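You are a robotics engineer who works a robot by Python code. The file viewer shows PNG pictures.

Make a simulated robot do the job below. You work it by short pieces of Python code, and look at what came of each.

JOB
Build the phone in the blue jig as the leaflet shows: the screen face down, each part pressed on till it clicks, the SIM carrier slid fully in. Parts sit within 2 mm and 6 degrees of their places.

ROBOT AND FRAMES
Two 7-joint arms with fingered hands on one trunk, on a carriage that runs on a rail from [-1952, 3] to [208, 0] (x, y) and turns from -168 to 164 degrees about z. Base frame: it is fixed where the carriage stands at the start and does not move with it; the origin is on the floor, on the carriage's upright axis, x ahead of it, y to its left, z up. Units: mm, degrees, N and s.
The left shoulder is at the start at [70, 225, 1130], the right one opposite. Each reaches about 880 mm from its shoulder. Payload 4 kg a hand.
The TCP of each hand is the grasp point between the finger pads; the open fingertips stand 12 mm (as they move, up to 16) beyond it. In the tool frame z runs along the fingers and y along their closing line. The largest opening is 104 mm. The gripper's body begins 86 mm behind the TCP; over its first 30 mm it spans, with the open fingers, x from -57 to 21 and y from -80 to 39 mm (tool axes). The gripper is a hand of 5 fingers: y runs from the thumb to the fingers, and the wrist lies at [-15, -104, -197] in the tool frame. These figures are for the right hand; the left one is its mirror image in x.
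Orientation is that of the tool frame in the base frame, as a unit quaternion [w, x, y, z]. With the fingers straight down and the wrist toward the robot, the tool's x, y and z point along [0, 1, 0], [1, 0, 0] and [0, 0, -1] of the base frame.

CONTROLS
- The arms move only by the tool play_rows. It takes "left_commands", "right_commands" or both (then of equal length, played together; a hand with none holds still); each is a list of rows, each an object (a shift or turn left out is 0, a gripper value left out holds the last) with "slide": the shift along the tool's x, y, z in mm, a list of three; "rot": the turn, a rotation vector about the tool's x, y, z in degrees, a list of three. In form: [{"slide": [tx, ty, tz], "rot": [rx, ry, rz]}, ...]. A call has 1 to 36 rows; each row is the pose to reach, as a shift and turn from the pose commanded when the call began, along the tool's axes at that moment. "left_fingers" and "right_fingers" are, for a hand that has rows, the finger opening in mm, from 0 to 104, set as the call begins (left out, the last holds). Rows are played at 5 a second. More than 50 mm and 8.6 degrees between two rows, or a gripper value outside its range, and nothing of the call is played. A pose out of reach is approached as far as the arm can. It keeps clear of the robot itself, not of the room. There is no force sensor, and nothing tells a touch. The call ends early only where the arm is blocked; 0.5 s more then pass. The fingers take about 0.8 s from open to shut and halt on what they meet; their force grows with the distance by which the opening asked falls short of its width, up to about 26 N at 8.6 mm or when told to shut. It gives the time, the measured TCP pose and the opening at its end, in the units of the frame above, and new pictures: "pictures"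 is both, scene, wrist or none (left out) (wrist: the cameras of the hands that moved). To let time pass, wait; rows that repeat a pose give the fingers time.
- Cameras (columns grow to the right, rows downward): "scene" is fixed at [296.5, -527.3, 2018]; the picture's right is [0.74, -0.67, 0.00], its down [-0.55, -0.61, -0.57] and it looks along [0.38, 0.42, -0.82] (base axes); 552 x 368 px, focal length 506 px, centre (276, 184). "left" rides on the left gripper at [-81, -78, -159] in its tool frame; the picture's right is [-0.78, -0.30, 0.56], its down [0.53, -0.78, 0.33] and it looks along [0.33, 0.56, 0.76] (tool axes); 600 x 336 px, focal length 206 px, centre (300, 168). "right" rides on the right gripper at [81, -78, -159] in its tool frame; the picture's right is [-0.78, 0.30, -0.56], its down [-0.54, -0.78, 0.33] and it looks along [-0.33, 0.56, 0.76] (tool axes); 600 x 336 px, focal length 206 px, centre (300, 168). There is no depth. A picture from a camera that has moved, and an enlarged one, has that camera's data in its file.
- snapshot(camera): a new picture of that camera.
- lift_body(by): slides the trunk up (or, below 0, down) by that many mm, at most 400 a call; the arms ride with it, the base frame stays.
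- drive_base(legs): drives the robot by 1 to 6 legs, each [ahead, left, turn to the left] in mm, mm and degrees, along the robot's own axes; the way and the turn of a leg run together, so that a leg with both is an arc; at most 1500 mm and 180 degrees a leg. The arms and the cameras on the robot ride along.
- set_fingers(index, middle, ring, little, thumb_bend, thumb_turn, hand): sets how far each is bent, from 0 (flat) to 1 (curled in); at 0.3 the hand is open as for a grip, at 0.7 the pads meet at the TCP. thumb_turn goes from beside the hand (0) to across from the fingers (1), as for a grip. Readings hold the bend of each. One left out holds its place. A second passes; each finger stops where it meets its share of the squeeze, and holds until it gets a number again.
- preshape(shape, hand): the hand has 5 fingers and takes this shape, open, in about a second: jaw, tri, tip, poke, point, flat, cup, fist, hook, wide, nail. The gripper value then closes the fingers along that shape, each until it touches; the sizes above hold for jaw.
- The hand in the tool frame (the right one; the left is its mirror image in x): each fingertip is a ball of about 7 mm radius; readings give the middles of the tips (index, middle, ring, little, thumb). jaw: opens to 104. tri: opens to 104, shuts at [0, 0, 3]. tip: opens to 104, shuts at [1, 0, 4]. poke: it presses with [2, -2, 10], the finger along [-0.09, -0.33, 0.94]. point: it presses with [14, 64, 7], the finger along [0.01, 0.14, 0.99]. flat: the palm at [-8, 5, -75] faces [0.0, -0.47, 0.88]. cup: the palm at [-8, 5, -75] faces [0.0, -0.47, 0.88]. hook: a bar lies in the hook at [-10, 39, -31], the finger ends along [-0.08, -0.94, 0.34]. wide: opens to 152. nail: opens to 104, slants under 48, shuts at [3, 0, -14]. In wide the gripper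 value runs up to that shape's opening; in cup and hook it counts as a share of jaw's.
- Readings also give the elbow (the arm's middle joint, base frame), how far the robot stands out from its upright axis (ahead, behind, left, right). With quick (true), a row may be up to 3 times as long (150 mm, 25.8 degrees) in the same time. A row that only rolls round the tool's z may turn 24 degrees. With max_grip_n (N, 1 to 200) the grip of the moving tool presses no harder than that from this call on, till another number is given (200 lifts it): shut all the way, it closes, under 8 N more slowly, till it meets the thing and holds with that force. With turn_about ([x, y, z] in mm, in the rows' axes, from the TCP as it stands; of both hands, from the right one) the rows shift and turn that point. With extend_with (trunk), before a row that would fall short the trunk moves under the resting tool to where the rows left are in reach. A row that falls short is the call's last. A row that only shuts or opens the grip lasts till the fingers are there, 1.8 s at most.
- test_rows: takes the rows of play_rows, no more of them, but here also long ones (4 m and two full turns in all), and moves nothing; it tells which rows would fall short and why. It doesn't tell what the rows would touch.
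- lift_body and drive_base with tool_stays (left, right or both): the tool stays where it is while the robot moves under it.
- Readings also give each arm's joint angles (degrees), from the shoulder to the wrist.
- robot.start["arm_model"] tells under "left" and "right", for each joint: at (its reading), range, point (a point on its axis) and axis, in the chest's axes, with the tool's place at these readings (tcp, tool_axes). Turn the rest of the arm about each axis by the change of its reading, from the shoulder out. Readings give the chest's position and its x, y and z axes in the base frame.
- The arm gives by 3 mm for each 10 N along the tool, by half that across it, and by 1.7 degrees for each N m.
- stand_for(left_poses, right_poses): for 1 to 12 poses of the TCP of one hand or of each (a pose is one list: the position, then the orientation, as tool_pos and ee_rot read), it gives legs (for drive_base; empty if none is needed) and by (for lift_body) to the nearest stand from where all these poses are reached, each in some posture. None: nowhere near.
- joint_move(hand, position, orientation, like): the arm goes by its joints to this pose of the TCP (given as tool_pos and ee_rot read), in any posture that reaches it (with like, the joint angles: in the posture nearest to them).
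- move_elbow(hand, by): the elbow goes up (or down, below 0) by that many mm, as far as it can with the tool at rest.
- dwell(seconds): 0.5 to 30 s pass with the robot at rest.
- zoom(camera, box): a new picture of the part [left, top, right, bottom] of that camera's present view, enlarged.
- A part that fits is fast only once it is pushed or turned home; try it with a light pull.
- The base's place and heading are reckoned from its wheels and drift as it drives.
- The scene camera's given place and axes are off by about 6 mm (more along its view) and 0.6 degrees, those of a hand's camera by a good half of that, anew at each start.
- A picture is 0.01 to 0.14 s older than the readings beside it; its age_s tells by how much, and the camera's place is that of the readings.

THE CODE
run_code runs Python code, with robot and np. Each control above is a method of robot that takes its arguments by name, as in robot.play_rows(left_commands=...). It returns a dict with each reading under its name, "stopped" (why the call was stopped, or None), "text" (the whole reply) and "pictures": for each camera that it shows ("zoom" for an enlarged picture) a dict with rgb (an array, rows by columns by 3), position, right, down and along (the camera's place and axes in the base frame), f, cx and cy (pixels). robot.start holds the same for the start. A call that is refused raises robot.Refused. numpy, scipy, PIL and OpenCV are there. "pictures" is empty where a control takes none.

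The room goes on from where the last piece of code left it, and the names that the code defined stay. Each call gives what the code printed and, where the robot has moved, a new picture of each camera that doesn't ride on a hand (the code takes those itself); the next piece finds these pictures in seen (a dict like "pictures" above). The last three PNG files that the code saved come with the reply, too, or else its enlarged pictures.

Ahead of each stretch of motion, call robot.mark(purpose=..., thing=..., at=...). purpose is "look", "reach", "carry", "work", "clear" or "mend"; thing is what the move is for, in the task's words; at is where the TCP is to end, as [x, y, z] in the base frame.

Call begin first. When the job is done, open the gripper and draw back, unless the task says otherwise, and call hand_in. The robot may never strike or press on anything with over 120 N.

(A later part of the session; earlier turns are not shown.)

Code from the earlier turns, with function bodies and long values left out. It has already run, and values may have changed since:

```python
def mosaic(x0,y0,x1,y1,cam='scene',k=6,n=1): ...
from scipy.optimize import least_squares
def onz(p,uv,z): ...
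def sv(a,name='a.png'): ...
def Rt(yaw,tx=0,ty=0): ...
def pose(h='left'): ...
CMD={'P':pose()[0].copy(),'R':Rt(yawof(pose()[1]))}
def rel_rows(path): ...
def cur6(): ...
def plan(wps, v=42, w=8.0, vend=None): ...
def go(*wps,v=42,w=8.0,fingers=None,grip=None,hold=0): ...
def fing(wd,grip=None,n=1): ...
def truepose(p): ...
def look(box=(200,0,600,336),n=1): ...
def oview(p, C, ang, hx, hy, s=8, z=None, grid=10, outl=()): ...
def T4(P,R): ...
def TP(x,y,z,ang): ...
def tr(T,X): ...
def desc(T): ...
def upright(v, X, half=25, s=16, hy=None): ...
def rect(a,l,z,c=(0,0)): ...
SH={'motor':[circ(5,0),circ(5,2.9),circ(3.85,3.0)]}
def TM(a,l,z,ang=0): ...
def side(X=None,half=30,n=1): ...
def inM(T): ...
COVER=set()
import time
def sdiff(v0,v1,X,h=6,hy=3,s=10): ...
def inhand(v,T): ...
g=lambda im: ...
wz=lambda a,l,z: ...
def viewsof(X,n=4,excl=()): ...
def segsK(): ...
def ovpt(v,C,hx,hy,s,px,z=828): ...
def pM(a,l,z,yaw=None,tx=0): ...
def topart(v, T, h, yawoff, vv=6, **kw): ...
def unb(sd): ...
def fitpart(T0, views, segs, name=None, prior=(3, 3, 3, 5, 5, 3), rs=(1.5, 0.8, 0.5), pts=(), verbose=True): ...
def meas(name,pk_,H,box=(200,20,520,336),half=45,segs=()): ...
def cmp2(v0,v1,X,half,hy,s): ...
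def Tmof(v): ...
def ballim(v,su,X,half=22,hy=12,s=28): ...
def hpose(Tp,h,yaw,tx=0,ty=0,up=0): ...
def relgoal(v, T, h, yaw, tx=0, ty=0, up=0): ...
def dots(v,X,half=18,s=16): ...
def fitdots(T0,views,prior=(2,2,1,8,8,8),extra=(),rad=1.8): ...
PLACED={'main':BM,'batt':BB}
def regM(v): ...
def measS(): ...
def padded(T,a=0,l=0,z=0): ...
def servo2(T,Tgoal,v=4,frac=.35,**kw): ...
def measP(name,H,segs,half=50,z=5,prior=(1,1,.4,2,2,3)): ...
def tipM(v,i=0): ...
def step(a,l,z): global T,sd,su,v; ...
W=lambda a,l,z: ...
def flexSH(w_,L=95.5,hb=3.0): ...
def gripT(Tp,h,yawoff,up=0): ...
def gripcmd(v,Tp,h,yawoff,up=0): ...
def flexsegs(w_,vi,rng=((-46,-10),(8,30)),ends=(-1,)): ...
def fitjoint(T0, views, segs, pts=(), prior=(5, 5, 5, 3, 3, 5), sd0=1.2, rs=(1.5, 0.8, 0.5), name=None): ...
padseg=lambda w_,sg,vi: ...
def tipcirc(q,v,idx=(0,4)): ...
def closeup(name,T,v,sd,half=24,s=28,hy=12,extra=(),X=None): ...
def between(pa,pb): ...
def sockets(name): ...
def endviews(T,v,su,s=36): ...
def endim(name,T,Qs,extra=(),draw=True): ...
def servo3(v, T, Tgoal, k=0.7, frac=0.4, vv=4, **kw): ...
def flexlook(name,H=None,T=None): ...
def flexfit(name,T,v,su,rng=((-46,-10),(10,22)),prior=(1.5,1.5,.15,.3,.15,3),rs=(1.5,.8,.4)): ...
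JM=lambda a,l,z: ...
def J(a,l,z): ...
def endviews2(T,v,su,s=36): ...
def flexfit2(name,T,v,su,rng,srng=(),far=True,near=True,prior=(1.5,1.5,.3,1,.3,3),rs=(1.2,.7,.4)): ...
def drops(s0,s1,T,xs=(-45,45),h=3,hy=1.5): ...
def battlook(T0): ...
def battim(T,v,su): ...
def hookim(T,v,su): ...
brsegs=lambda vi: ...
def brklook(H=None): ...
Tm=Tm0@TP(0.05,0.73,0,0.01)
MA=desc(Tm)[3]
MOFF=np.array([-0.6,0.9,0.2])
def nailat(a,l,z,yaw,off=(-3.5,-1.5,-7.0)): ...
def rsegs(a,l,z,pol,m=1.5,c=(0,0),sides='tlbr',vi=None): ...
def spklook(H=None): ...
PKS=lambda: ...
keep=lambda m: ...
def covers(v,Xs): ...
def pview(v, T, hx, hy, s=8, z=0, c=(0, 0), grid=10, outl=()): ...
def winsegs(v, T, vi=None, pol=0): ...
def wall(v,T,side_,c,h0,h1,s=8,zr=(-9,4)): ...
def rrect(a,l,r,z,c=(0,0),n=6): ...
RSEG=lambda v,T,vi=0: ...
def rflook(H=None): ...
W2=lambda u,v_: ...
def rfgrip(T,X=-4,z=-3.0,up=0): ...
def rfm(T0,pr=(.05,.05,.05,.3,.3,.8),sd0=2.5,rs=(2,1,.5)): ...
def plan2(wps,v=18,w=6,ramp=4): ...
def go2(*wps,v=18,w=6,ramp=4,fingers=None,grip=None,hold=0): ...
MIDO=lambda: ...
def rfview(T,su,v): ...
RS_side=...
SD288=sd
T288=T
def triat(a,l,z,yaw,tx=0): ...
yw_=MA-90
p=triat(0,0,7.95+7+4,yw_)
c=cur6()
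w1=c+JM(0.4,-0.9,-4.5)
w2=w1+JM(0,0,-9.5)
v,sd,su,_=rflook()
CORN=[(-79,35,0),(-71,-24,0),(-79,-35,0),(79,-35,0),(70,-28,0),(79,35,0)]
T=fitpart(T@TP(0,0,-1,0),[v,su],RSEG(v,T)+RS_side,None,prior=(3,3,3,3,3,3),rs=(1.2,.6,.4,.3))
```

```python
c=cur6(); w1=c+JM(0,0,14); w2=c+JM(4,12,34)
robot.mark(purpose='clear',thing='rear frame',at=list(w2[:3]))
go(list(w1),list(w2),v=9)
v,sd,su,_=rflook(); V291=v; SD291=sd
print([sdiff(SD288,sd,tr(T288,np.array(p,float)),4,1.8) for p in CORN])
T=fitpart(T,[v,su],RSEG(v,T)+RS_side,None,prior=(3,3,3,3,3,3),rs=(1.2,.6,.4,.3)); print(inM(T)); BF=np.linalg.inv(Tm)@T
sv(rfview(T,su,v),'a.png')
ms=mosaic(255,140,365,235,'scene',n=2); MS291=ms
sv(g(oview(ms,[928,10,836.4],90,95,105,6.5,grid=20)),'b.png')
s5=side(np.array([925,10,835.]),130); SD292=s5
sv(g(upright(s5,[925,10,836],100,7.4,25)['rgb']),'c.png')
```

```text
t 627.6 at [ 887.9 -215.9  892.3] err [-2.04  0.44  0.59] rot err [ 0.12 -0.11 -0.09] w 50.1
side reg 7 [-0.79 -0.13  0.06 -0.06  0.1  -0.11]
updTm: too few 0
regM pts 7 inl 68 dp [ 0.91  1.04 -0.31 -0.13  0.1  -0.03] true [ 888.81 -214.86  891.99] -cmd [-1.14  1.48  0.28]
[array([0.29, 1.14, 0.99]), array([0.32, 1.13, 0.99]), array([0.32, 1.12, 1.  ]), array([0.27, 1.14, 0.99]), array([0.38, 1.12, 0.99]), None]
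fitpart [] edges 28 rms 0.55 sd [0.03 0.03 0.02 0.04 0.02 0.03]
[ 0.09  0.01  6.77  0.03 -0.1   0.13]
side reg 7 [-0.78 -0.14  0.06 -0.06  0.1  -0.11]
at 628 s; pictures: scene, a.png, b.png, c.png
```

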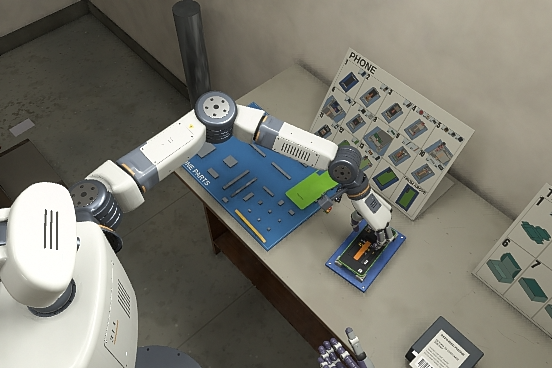

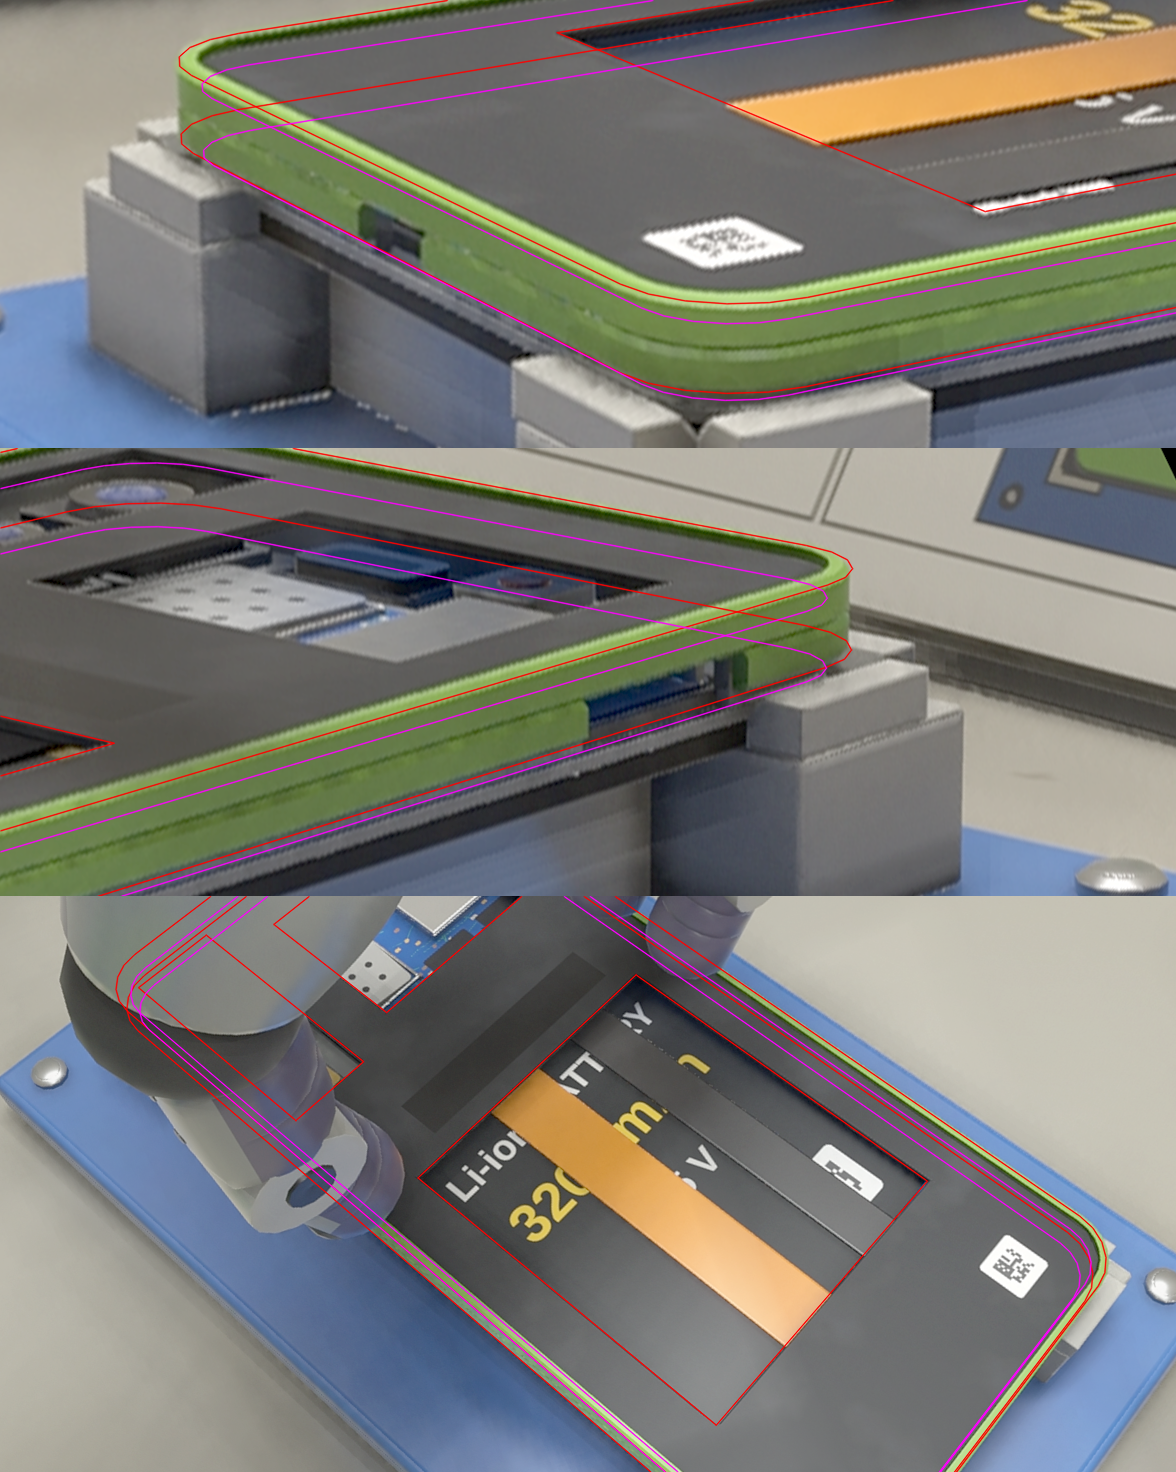

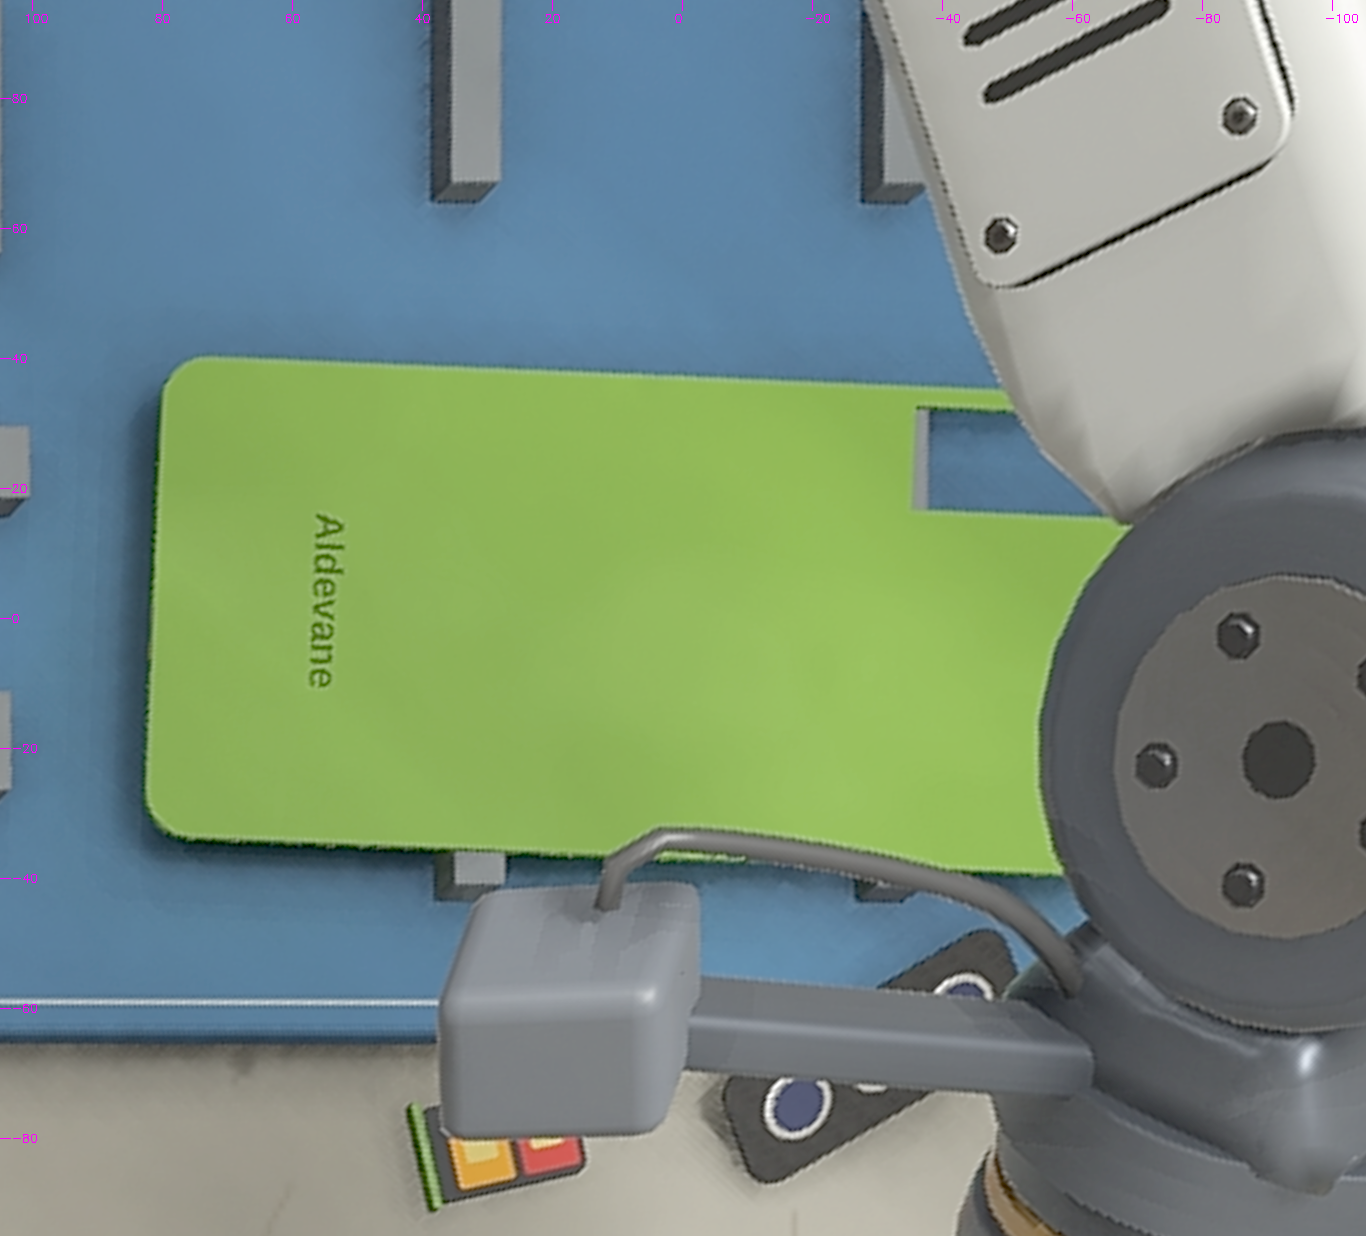

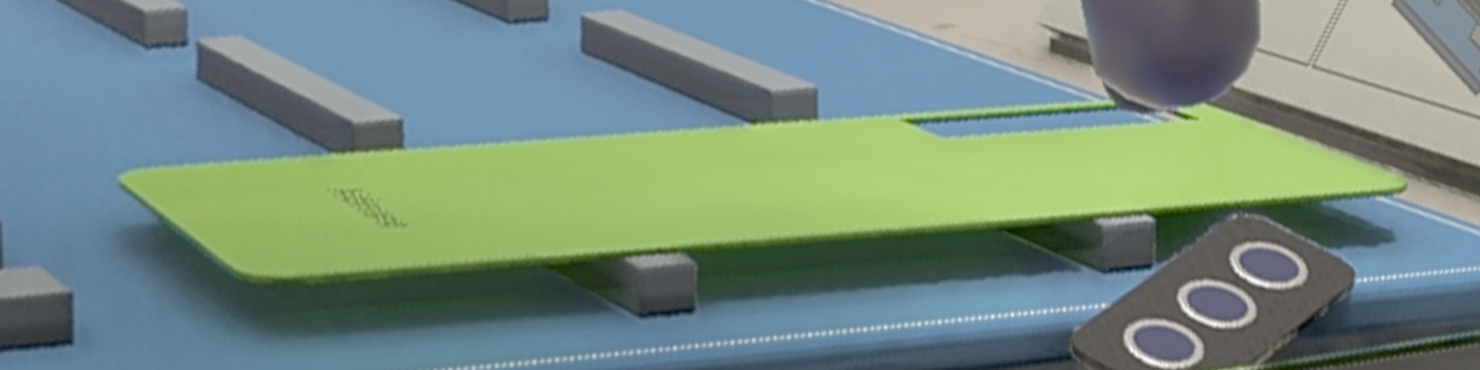

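```python
COVER.add('rear'); PLACED.pop('main',None); PLACED.pop('sub',None)
Tbc=TP(927.9,10.0,836.0,-2.4)
SH['back']=[rrect(163,74,7,0),rect(42,16,0,(56.5,26))]
def bcgrip(T,up=0,X=-2): 
    yaw=desc(T)[3]-90; return np.r_[tr(T,[X,0,-0.5])-Rt(yaw)@(np.array([0,-0.4,3.6])+[0,0,up]),yaw,0,0]
p=bcgrip(Tbc,12); p[:3]-=[-0.3,1.0,0.3]; print(p)
wps=[[912,-100,888,-87],list(p+[0,-2,9,0,0,0]),list(p)]
t_=robot.test_rows(left_commands=rel_rows(plan(wps,30,8)))['text']; print(t_)
robot.mark(purpose='reach',thing='back cover',at=[float(x) for x in bcgrip(Tbc)[:3]])
go(*wps,v=30,w=8,fingers=81,grip=5.5,hold=1)
BSG=[((-72,-37,0),(25,-37,0),0,0),((-72,37,-.9),(-15,37,-.9),0,0),((-81.5,-28,0),(-81.5,28,0),0,0),((66,37,-.9),(74,37,-.9),0,0),((66,34,0),(76,34,0),0,0)]
off=np.array([-0.3,1.0,0.3])
def bcm(T0,pr=(.05,.05,.05,.1,.1,.8),sd0=1.5,rs=(2,1,.5),fit=True):
    time.sleep(1); v=look((120,0,600,336)); print(v['w'],v['tips'][[0,1,4]].tolist())
    v['dp']=np.r_[CMD['P']+off-truepose(v)[0],0,0,0]
    T=fitjoint(T0,[v],BSG,sd0=sd0,prior=pr,rs=rs) if fit else T0; print('off',truepose(v)[0]-CMD['P'],pose()[0]-CMD['P'])
    P_,R_=truepose(v); print(tr(np.linalg.inv(T),P_+v['tips'][[0,1,4]]@R_.T).round(1).tolist())
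    s4=side(T[:3,3],120)
    sv(np.vstack([closeup('back',T,v,s4,half=100,s=7,hy=55,X=tr(T,[-10,0,0]))[:770],closeup('back',T,v,s4,half=50,s=14,hy=20,X=tr(T,[0,0,0]))[560:]]),'a.png')
    return v,s4,T
v,s4,T=bcm(Tbc); V292=v
```

```text
[926.19   8.68 850.8  -92.4    0.     0.  ]
every row is in reach
left fingertips at the last pose, as now bent (base frame): [[916.0, -22.0, 847.0], [933.0, -23.0, 847.0], [951.0, 15.0, 906.0], [962.0, 16.0, 912.0], [927.0, 42.0, 849.0]]
t 630.1 at [925.8   7.5 850.8] err [-0.39 -1.18  0.  ] rot err [-0.11  0.    0.22] w 78.7
78.7 [[-8.7, 46.8, 4.1], [9.0, 47.0, 3.5], [-0.2, -48.4, 2.9]]
joint e [ 0.41 -0.42  0.46] rms 0.19 [927.9  10.  836.   -2.3   0.   -0. ] h [ 1.58 -0.82 15.56]
off [0.11 0.58 0.76] [-0.39 -1.18  0.  ]
[[-10.2, -47.6, 11.5], [7.5, -47.8, 12.1], [-1.9, 47.6, 12.6]]
side reg 7 [-0.65 -0.29 -0.18 -0.07  0.13 -0.11]
at 630 s; pictures: scene, a.png
```

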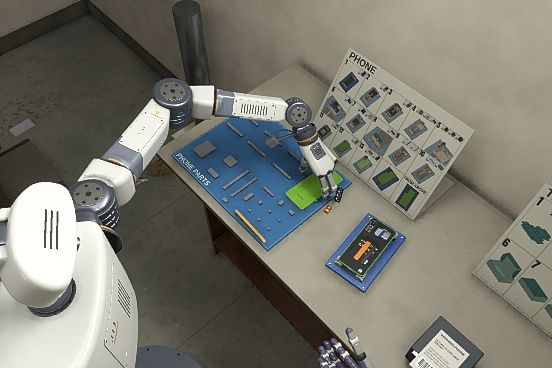

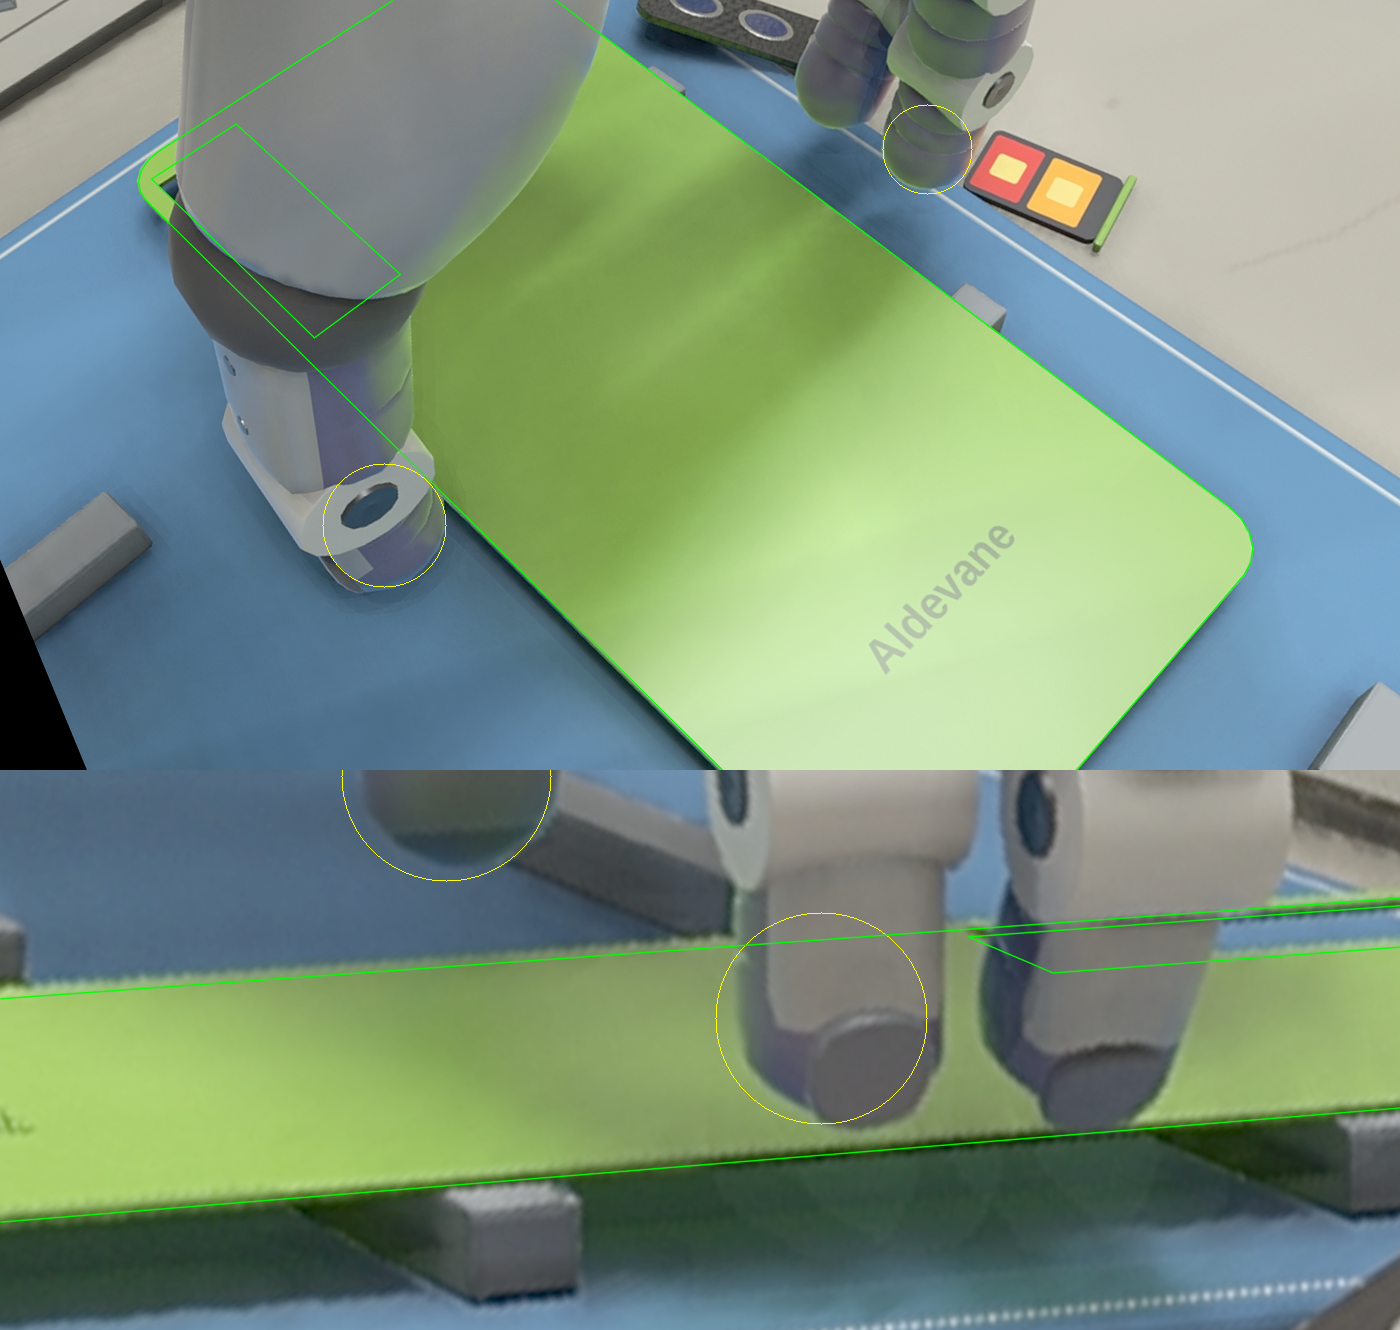

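```python
Tbc1=T; off=truepose(v)[0]-CMD['P']
c=cur6(); w1=c+[0,0,-7,0,-0.3,0]; w2=c+[0,0,-12.7,0,-0.5,0]
go(list(w1),list(w2),v=3.5,hold=1)
v,s4,T=bcm(Tbc1); V293=v; SD293=s4
```

```text
t 631.5 at [925.2   8.4 840.8] err [-0.99 -0.28  2.7 ] rot err [-0.3  -0.12  0.34] w 79.0
79.0 [[-8.7, 46.8, 4.1], [9.5, 48.2, 3.8], [-0.2, -48.4, 2.9]]
joint e [-0.73  0.47  0.79] rms 0.17 [927.9   10.   836.    -2.25   0.    -0.01] h [ 2.32 -0.4   3.65]
off [-0.62  1.05  1.55] [-0.99 -0.28  2.7 ]
[[-10.9, -47.2, 0.2], [7.3, -48.6, 0.5], [-2.7, 48.0, 0.1]]
side reg 7 [-0.88 -0.02  0.06 -0.08  0.09 -0.11]
at 631 s; pictures: scene, a.png
```

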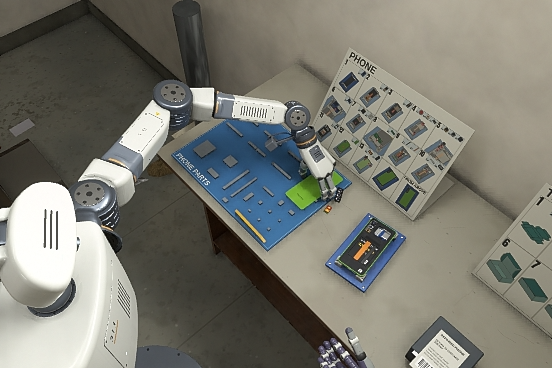

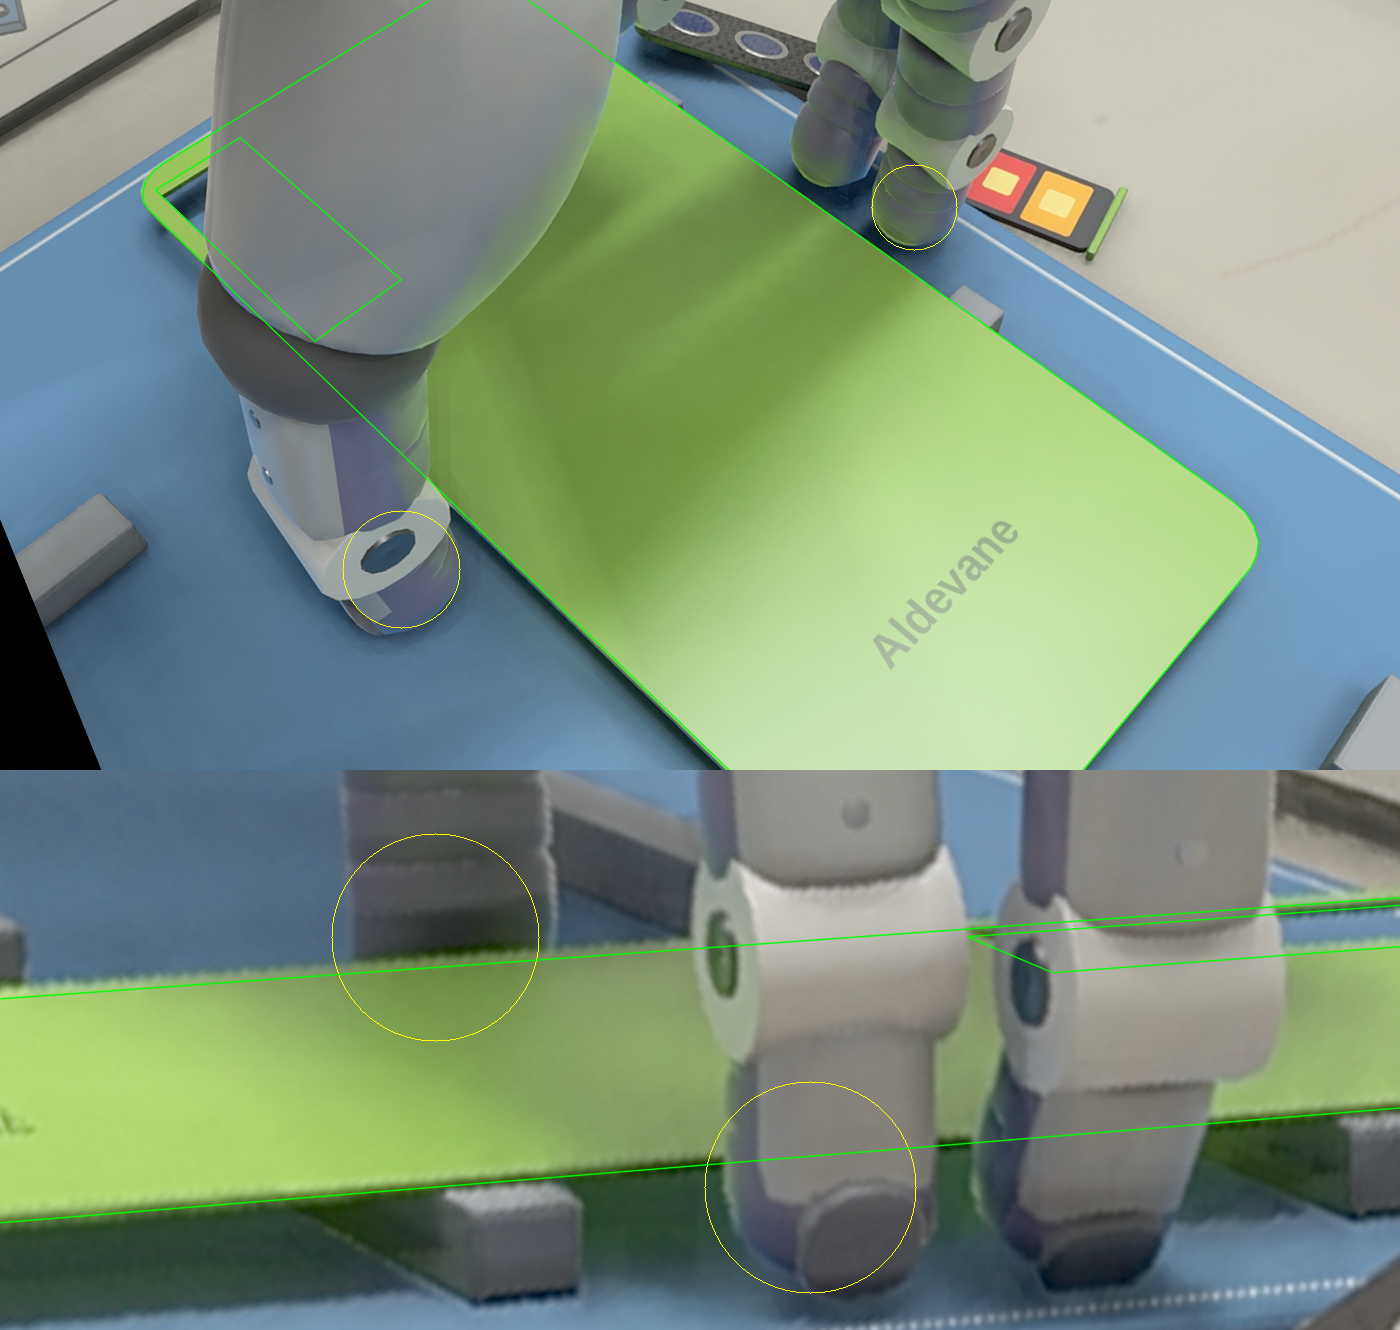

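```python
Tbc2=T; off=truepose(v)[0]-CMD['P']-[0,0,0.35]
c=cur6(); go(list(c+[0.5,-0.6,0.4,0,0,0]),v=2,fingers=0,grip=5,hold=5)
v,s4,T=bcm(Tbc2,pr=(3,3,.05,.1,.1,2),sd0=.5); V294=v; SD294=s4; H0=inhand(v,T)
```

```text
t 633.3 at [925.7   8.4 839.8] err [-0.99  0.32  1.3 ] rot err [-0.19 -0.12  0.22] w 72.4
72.4 [[-9.2, 43.5, 3.7], [8.1, 43.7, 3.7], [-0.4, -42.0, 2.5]]
joint e [-0.02  0.02 -0.11] rms 0.58 [928.61   9.44 836.    -1.76  -0.    -0.01] h [ 2.54 -0.42  3.59]
off [-0.64  1.07  1.09] [-0.99  0.32  1.3 ]
[[-12.1, -43.8, 0.4], [5.2, -44.2, 0.4], [-2.6, 41.6, 0.6]]
side reg 7 [-0.97 -0.3  -0.08 -0.06  0.09 -0.11]
at 633 s; pictures: scene, a.png
```

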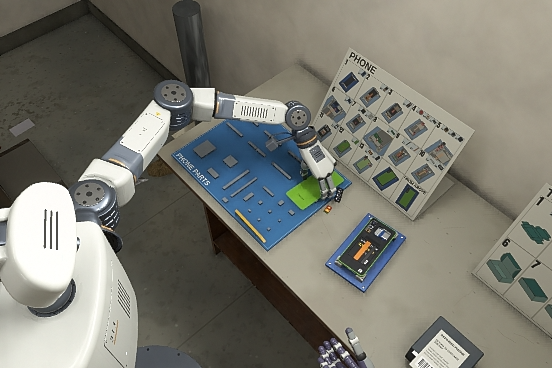

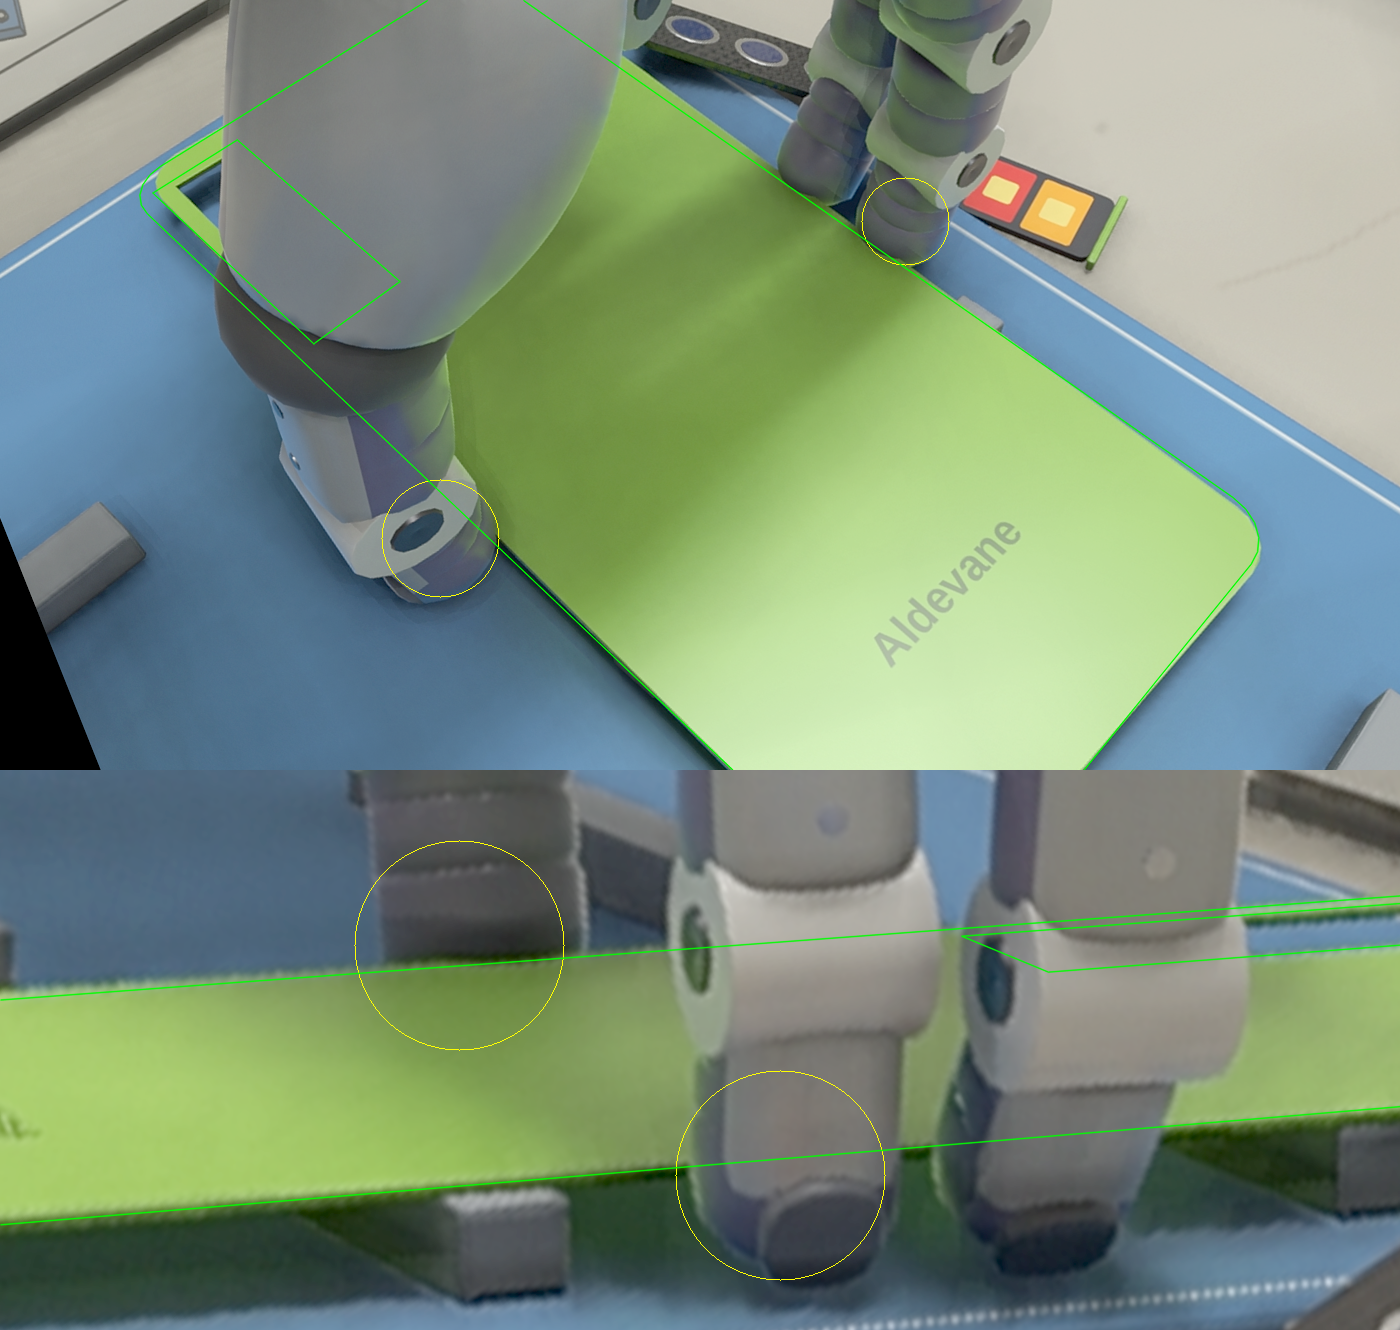

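```python
T=fitjoint(TP(928.2,8.2,836,-3.4),[v],BSG,sd0=.5,prior=(3,3,.05,.1,.1,2),rs=(2,1,.5)); H0=inhand(v,T); off=truepose(v)[0]-CMD['P']; T294=T
robot.mark(purpose='carry',thing='back cover',at=[float(x) for x in TM(-2,0,17)[:3,3]])
c=cur6(); go2(list(c+[0,0,7,0,0,0]),v=2,ramp=2)
off=off-[0,0,1.0]
v,s4,T=bcm(T4(CMD['P']+off,CMD['R'])@H0,pr=(2,2,2,1.5,1.5,2),sd0=.2); V295=v; SD295=s4; H=inhand(v,T)
print(desc(H0),desc(H))
for w_ in(V294,V295): pass
def hdiff(v0,v1,X,h=4,s=20):
    # shift of a patch between two hand pictures, both seen from the hand
    w=dict(v1); w['position']=v0['position']; w['_R']=v0['_R']; w['dp']=v0['dp']; w['pose']=v0['pose']; return sdiff(v0,w,X,h,h,s)
print([hdiff(V294,V295,tr(T294,np.array(p,float))) for p in((-55,0,0),(-79,-35,0),(79,35,0))])
```

```text
joint e [-0.01  0.01  0.62] rms 0.19 [928.52   7.87 835.99  -3.21  -0.01   0.02] h [2.52 1.15 4.24]
rows 6 t 635.0 at [925.5   6.1 846.2] err [-1.19 -1.98  0.7 ] w 62.6
62.6 [[-9.1, 39.9, 3.9], [7.2, 40.7, 4.4], [-0.3, -36.2, 2.9]]
joint e [-0.   -0.01 -0.01] rms 0.35 [928.71   8.66 842.71  -3.54   1.14  -0.09] h [2.69 0.36 3.51]
off [-0.65  1.07  0.71] [-1.19 -1.98  0.7 ]
[[-10.8, -39.8, -0.3], [5.5, -40.2, -0.4], [-3.9, 36.5, 0.2]]
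side reg 7 [-0.97 -0.25 -0.25 -0.05  0.1  -0.1 ]
[   2.52    1.15    4.24    1.04   -0.13 -179.29] [   2.69    0.36    3.51    1.36   -1.28 -179.52]
[array([ 1.1 , -1.7 ,  0.56]), None, None]
at 635 s; pictures: scene, a.png
```

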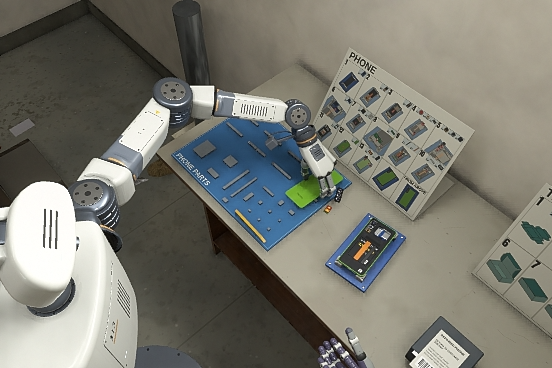

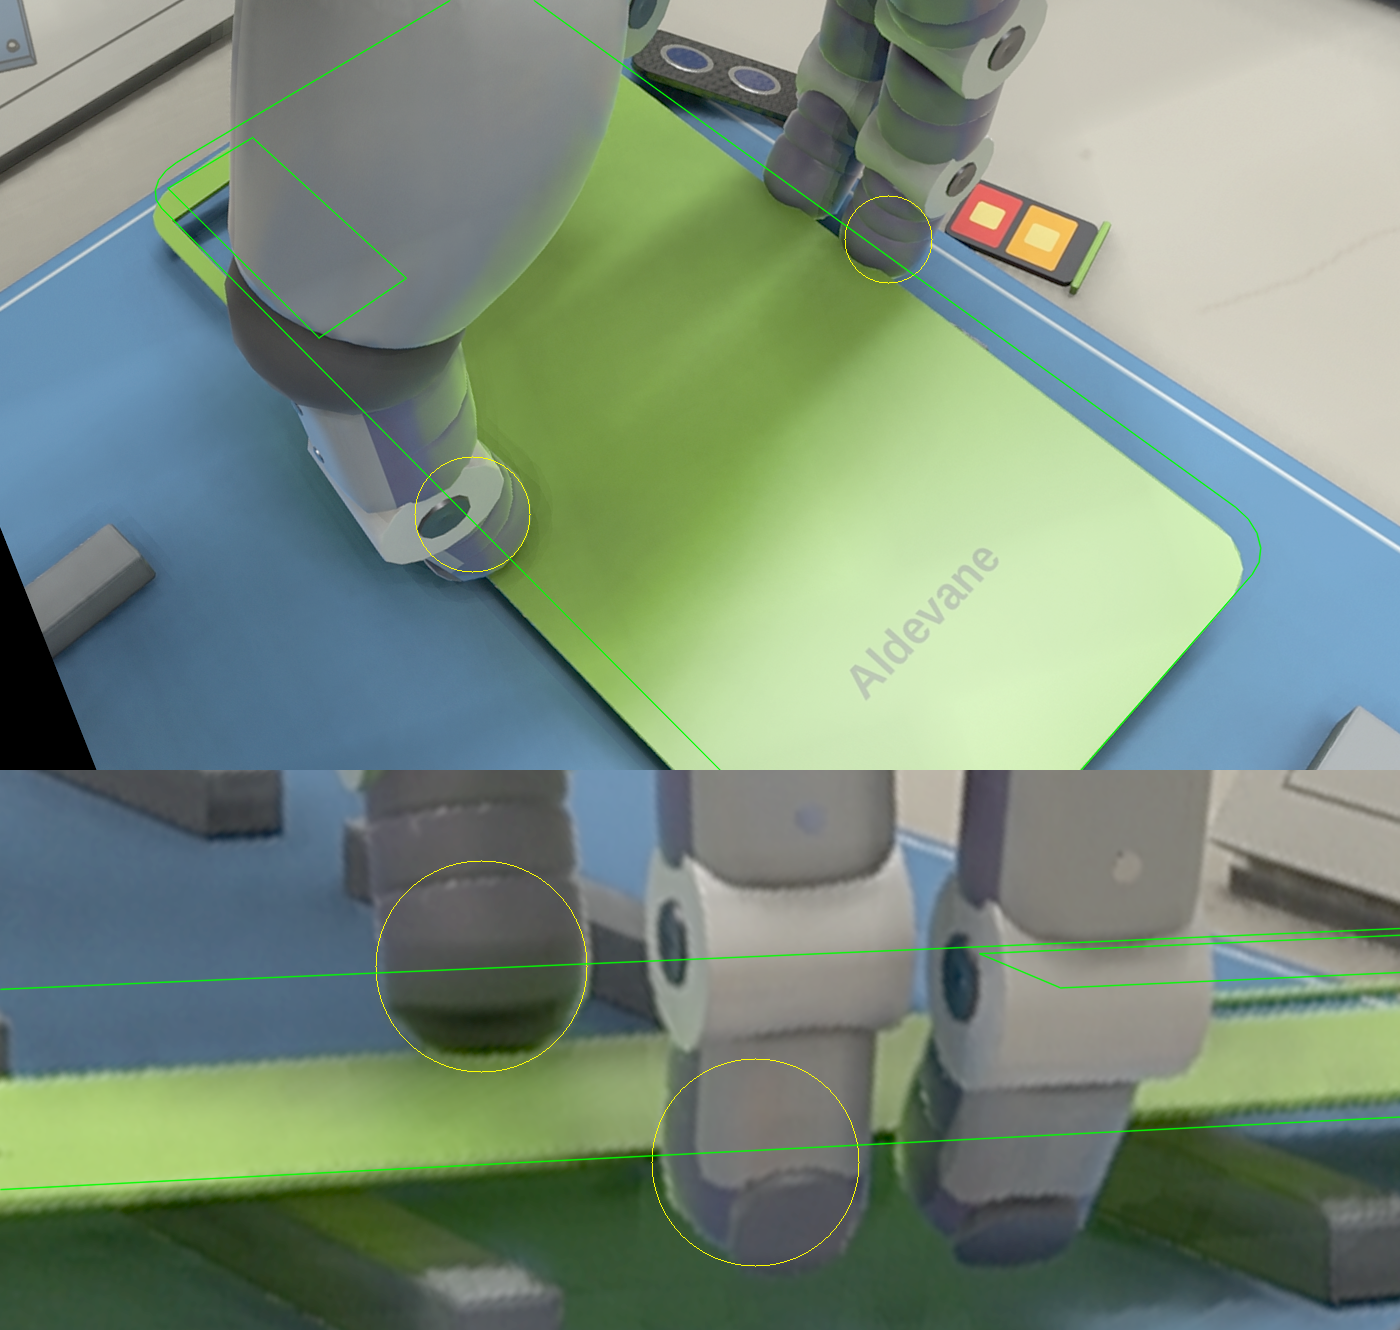

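```python
robot.mark(purpose='mend',thing='back cover',at=list(CMD['P']+[0,2,-8]))
c=cur6(); go(list(c+[0,2.2,-3.0,-0.8,-0.6,0]),v=1.5,fingers=83,grip=5,hold=1)
off=np.array([-0.65,1.07,0.75])
v,s4,T=bcm(TP(928.6,11.5,836,-3.3),pr=(3,3,.05,.1,.1,2),sd0=.4,rs=(3,2,1,.5)); V296=v; SD296=s4
```

```text
t 636.5 at [926.2  11.1 842.8] err [-0.49  0.82  0.3 ] rot err [0.19 0.19 0.1 ] w 83.4
83.4 [[-7.3, 49.4, 4.4], [9.6, 48.0, 4.3], [-0.2, -49.4, 2.9]]
joint e [0.06 0.01 0.01] rms 0.93 [925.32  11.14 836.    -3.19   0.     0.  ] h [-0.74  0.15  7.26]
off [-0.59  1.08  0.76] [-0.49  0.82  0.3 ]
[[-6.5, -49.2, 3.7], [10.4, -47.8, 3.7], [0.5, 49.6, 3.6]]
side reg 7 [-0.71 -0.18 -0.09 -0.07  0.11 -0.11]
at 637 s; pictures: scene, a.png
```

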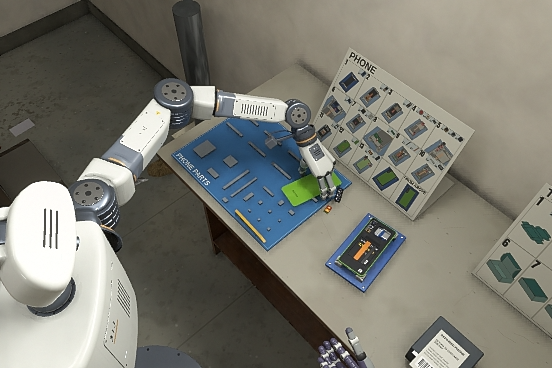

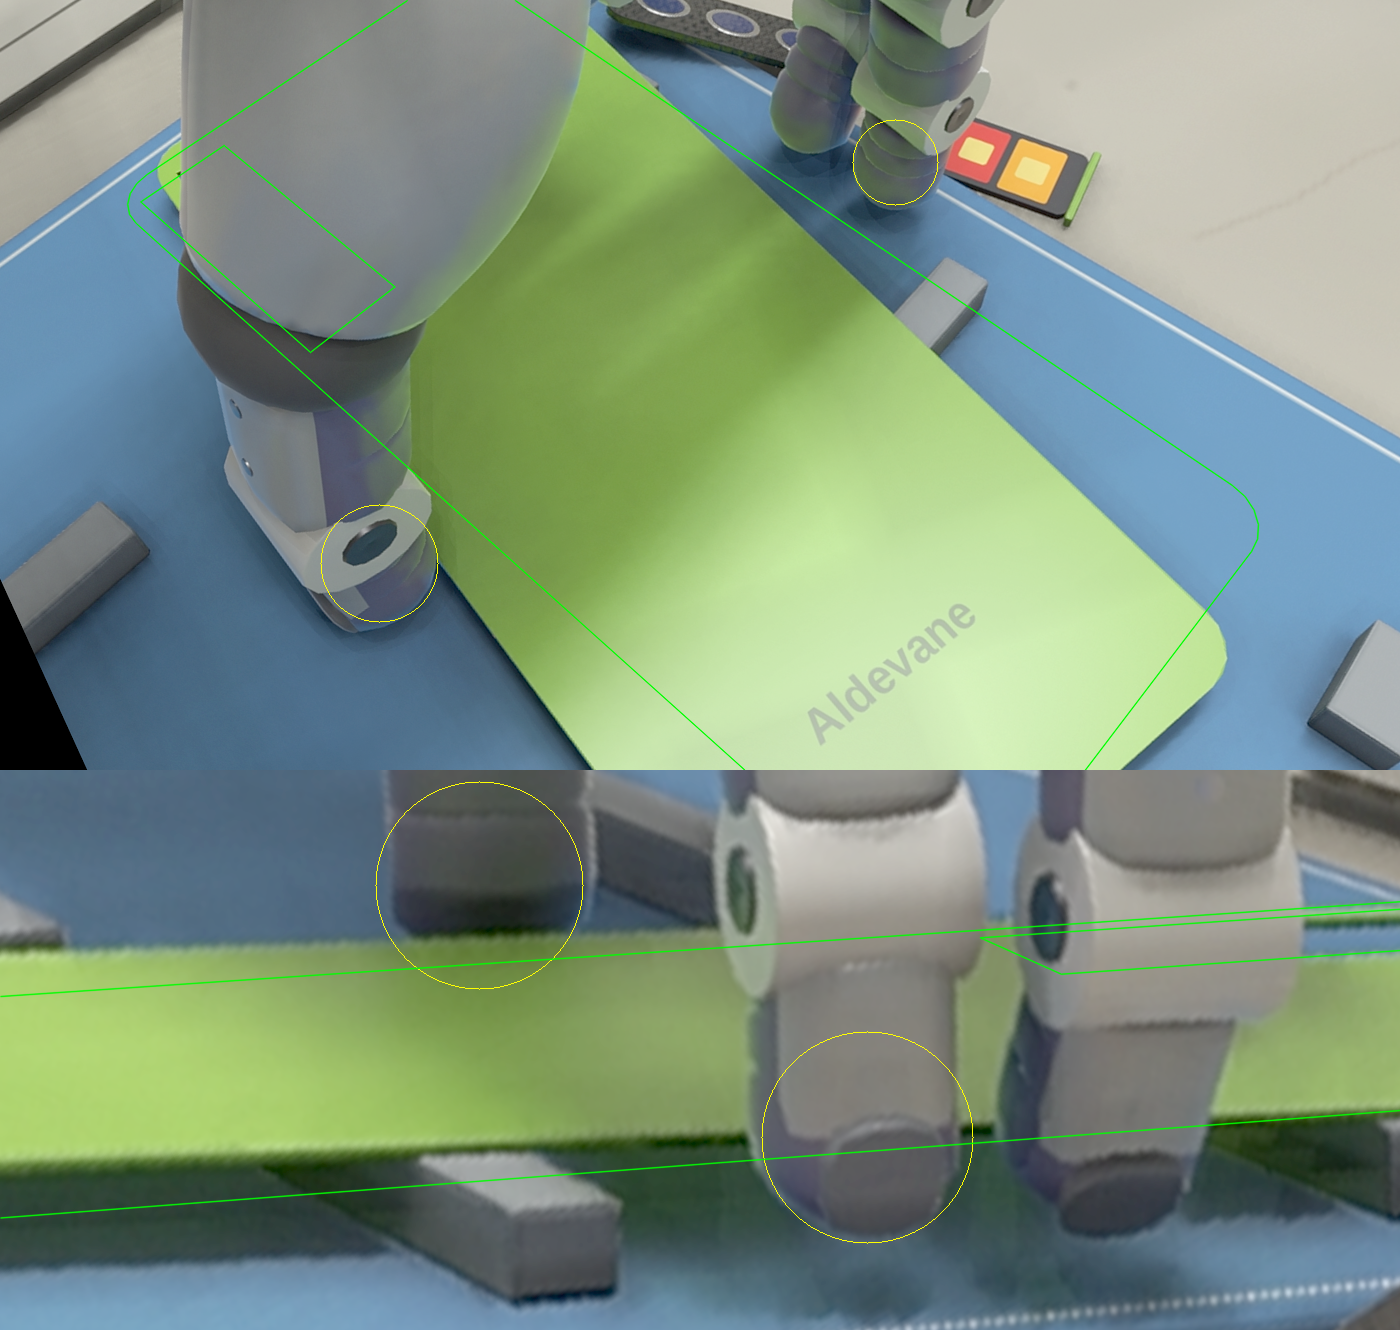

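```python
v['dp']=np.r_[CMD['P']+off-truepose(v)[0],0,0,0]
q=upright(v,tr(T,[-10,0,0]),100,7,55)
pf=[onz(q,u,836)[:2] for u in((700,131),(1000,412),(1200,604))]; pn=[onz(q,u,835.2)[:2] for u in((445,575),(590,769))]; pb=[onz(q,u,836)[:2] for u in((1125,769),(1200,705))]
def res(x):
    Ti=np.linalg.inv(TP(x[0],x[1],0,x[2])); f=lambda p:tr(Ti,[*p,0])
    return [f(p)[1]+37 for p in pf]+[f(p)[1]-37 for p in pn]+[f(p)[0]+81.5 for p in pb]
s=least_squares(res,[928,18,-13]); print(s.x,s.fun)
T=fitjoint(TP(s.x[0],s.x[1],836,s.x[2]),[v],BSG[:3],sd0=.3,prior=(3,3,.05,.1,.1,2),rs=(1.5,1,.5)); Tbc3=T
P_,R_=truepose(v); print(tr(np.linalg.inv(T),P_+v['tips'][[0,1,4]]@R_.T).round(1).tolist())
ms=mosaic(255,140,365,235,'scene',n=2)
sv(closeup('back',T,v,s4,half=100,s=7,hy=55,X=tr(T,[-10,0,0]))[:770],'a.png')
sv(g(oview(ms,[928,20,836],90,70,105,6,grid=20,outl=[tr(T,SH['back'][0])])),'b.png')
```

```text
[923.06  17.1  -12.56] [-0.17 -0.45 -0.1   0.42  0.3   0.17 -0.17]
joint e [-0.01  0.    0.26] rms 0.08 [923.61  16.71 835.99 -12.71  -0.02   0.03] h [-2.8  -5.58  6.98]
[[4.8, -54.9, 3.5], [21.2, -50.7, 3.5], [-4.7, 43.7, 3.3]]
at 637 s; pictures: a.png, b.png
```

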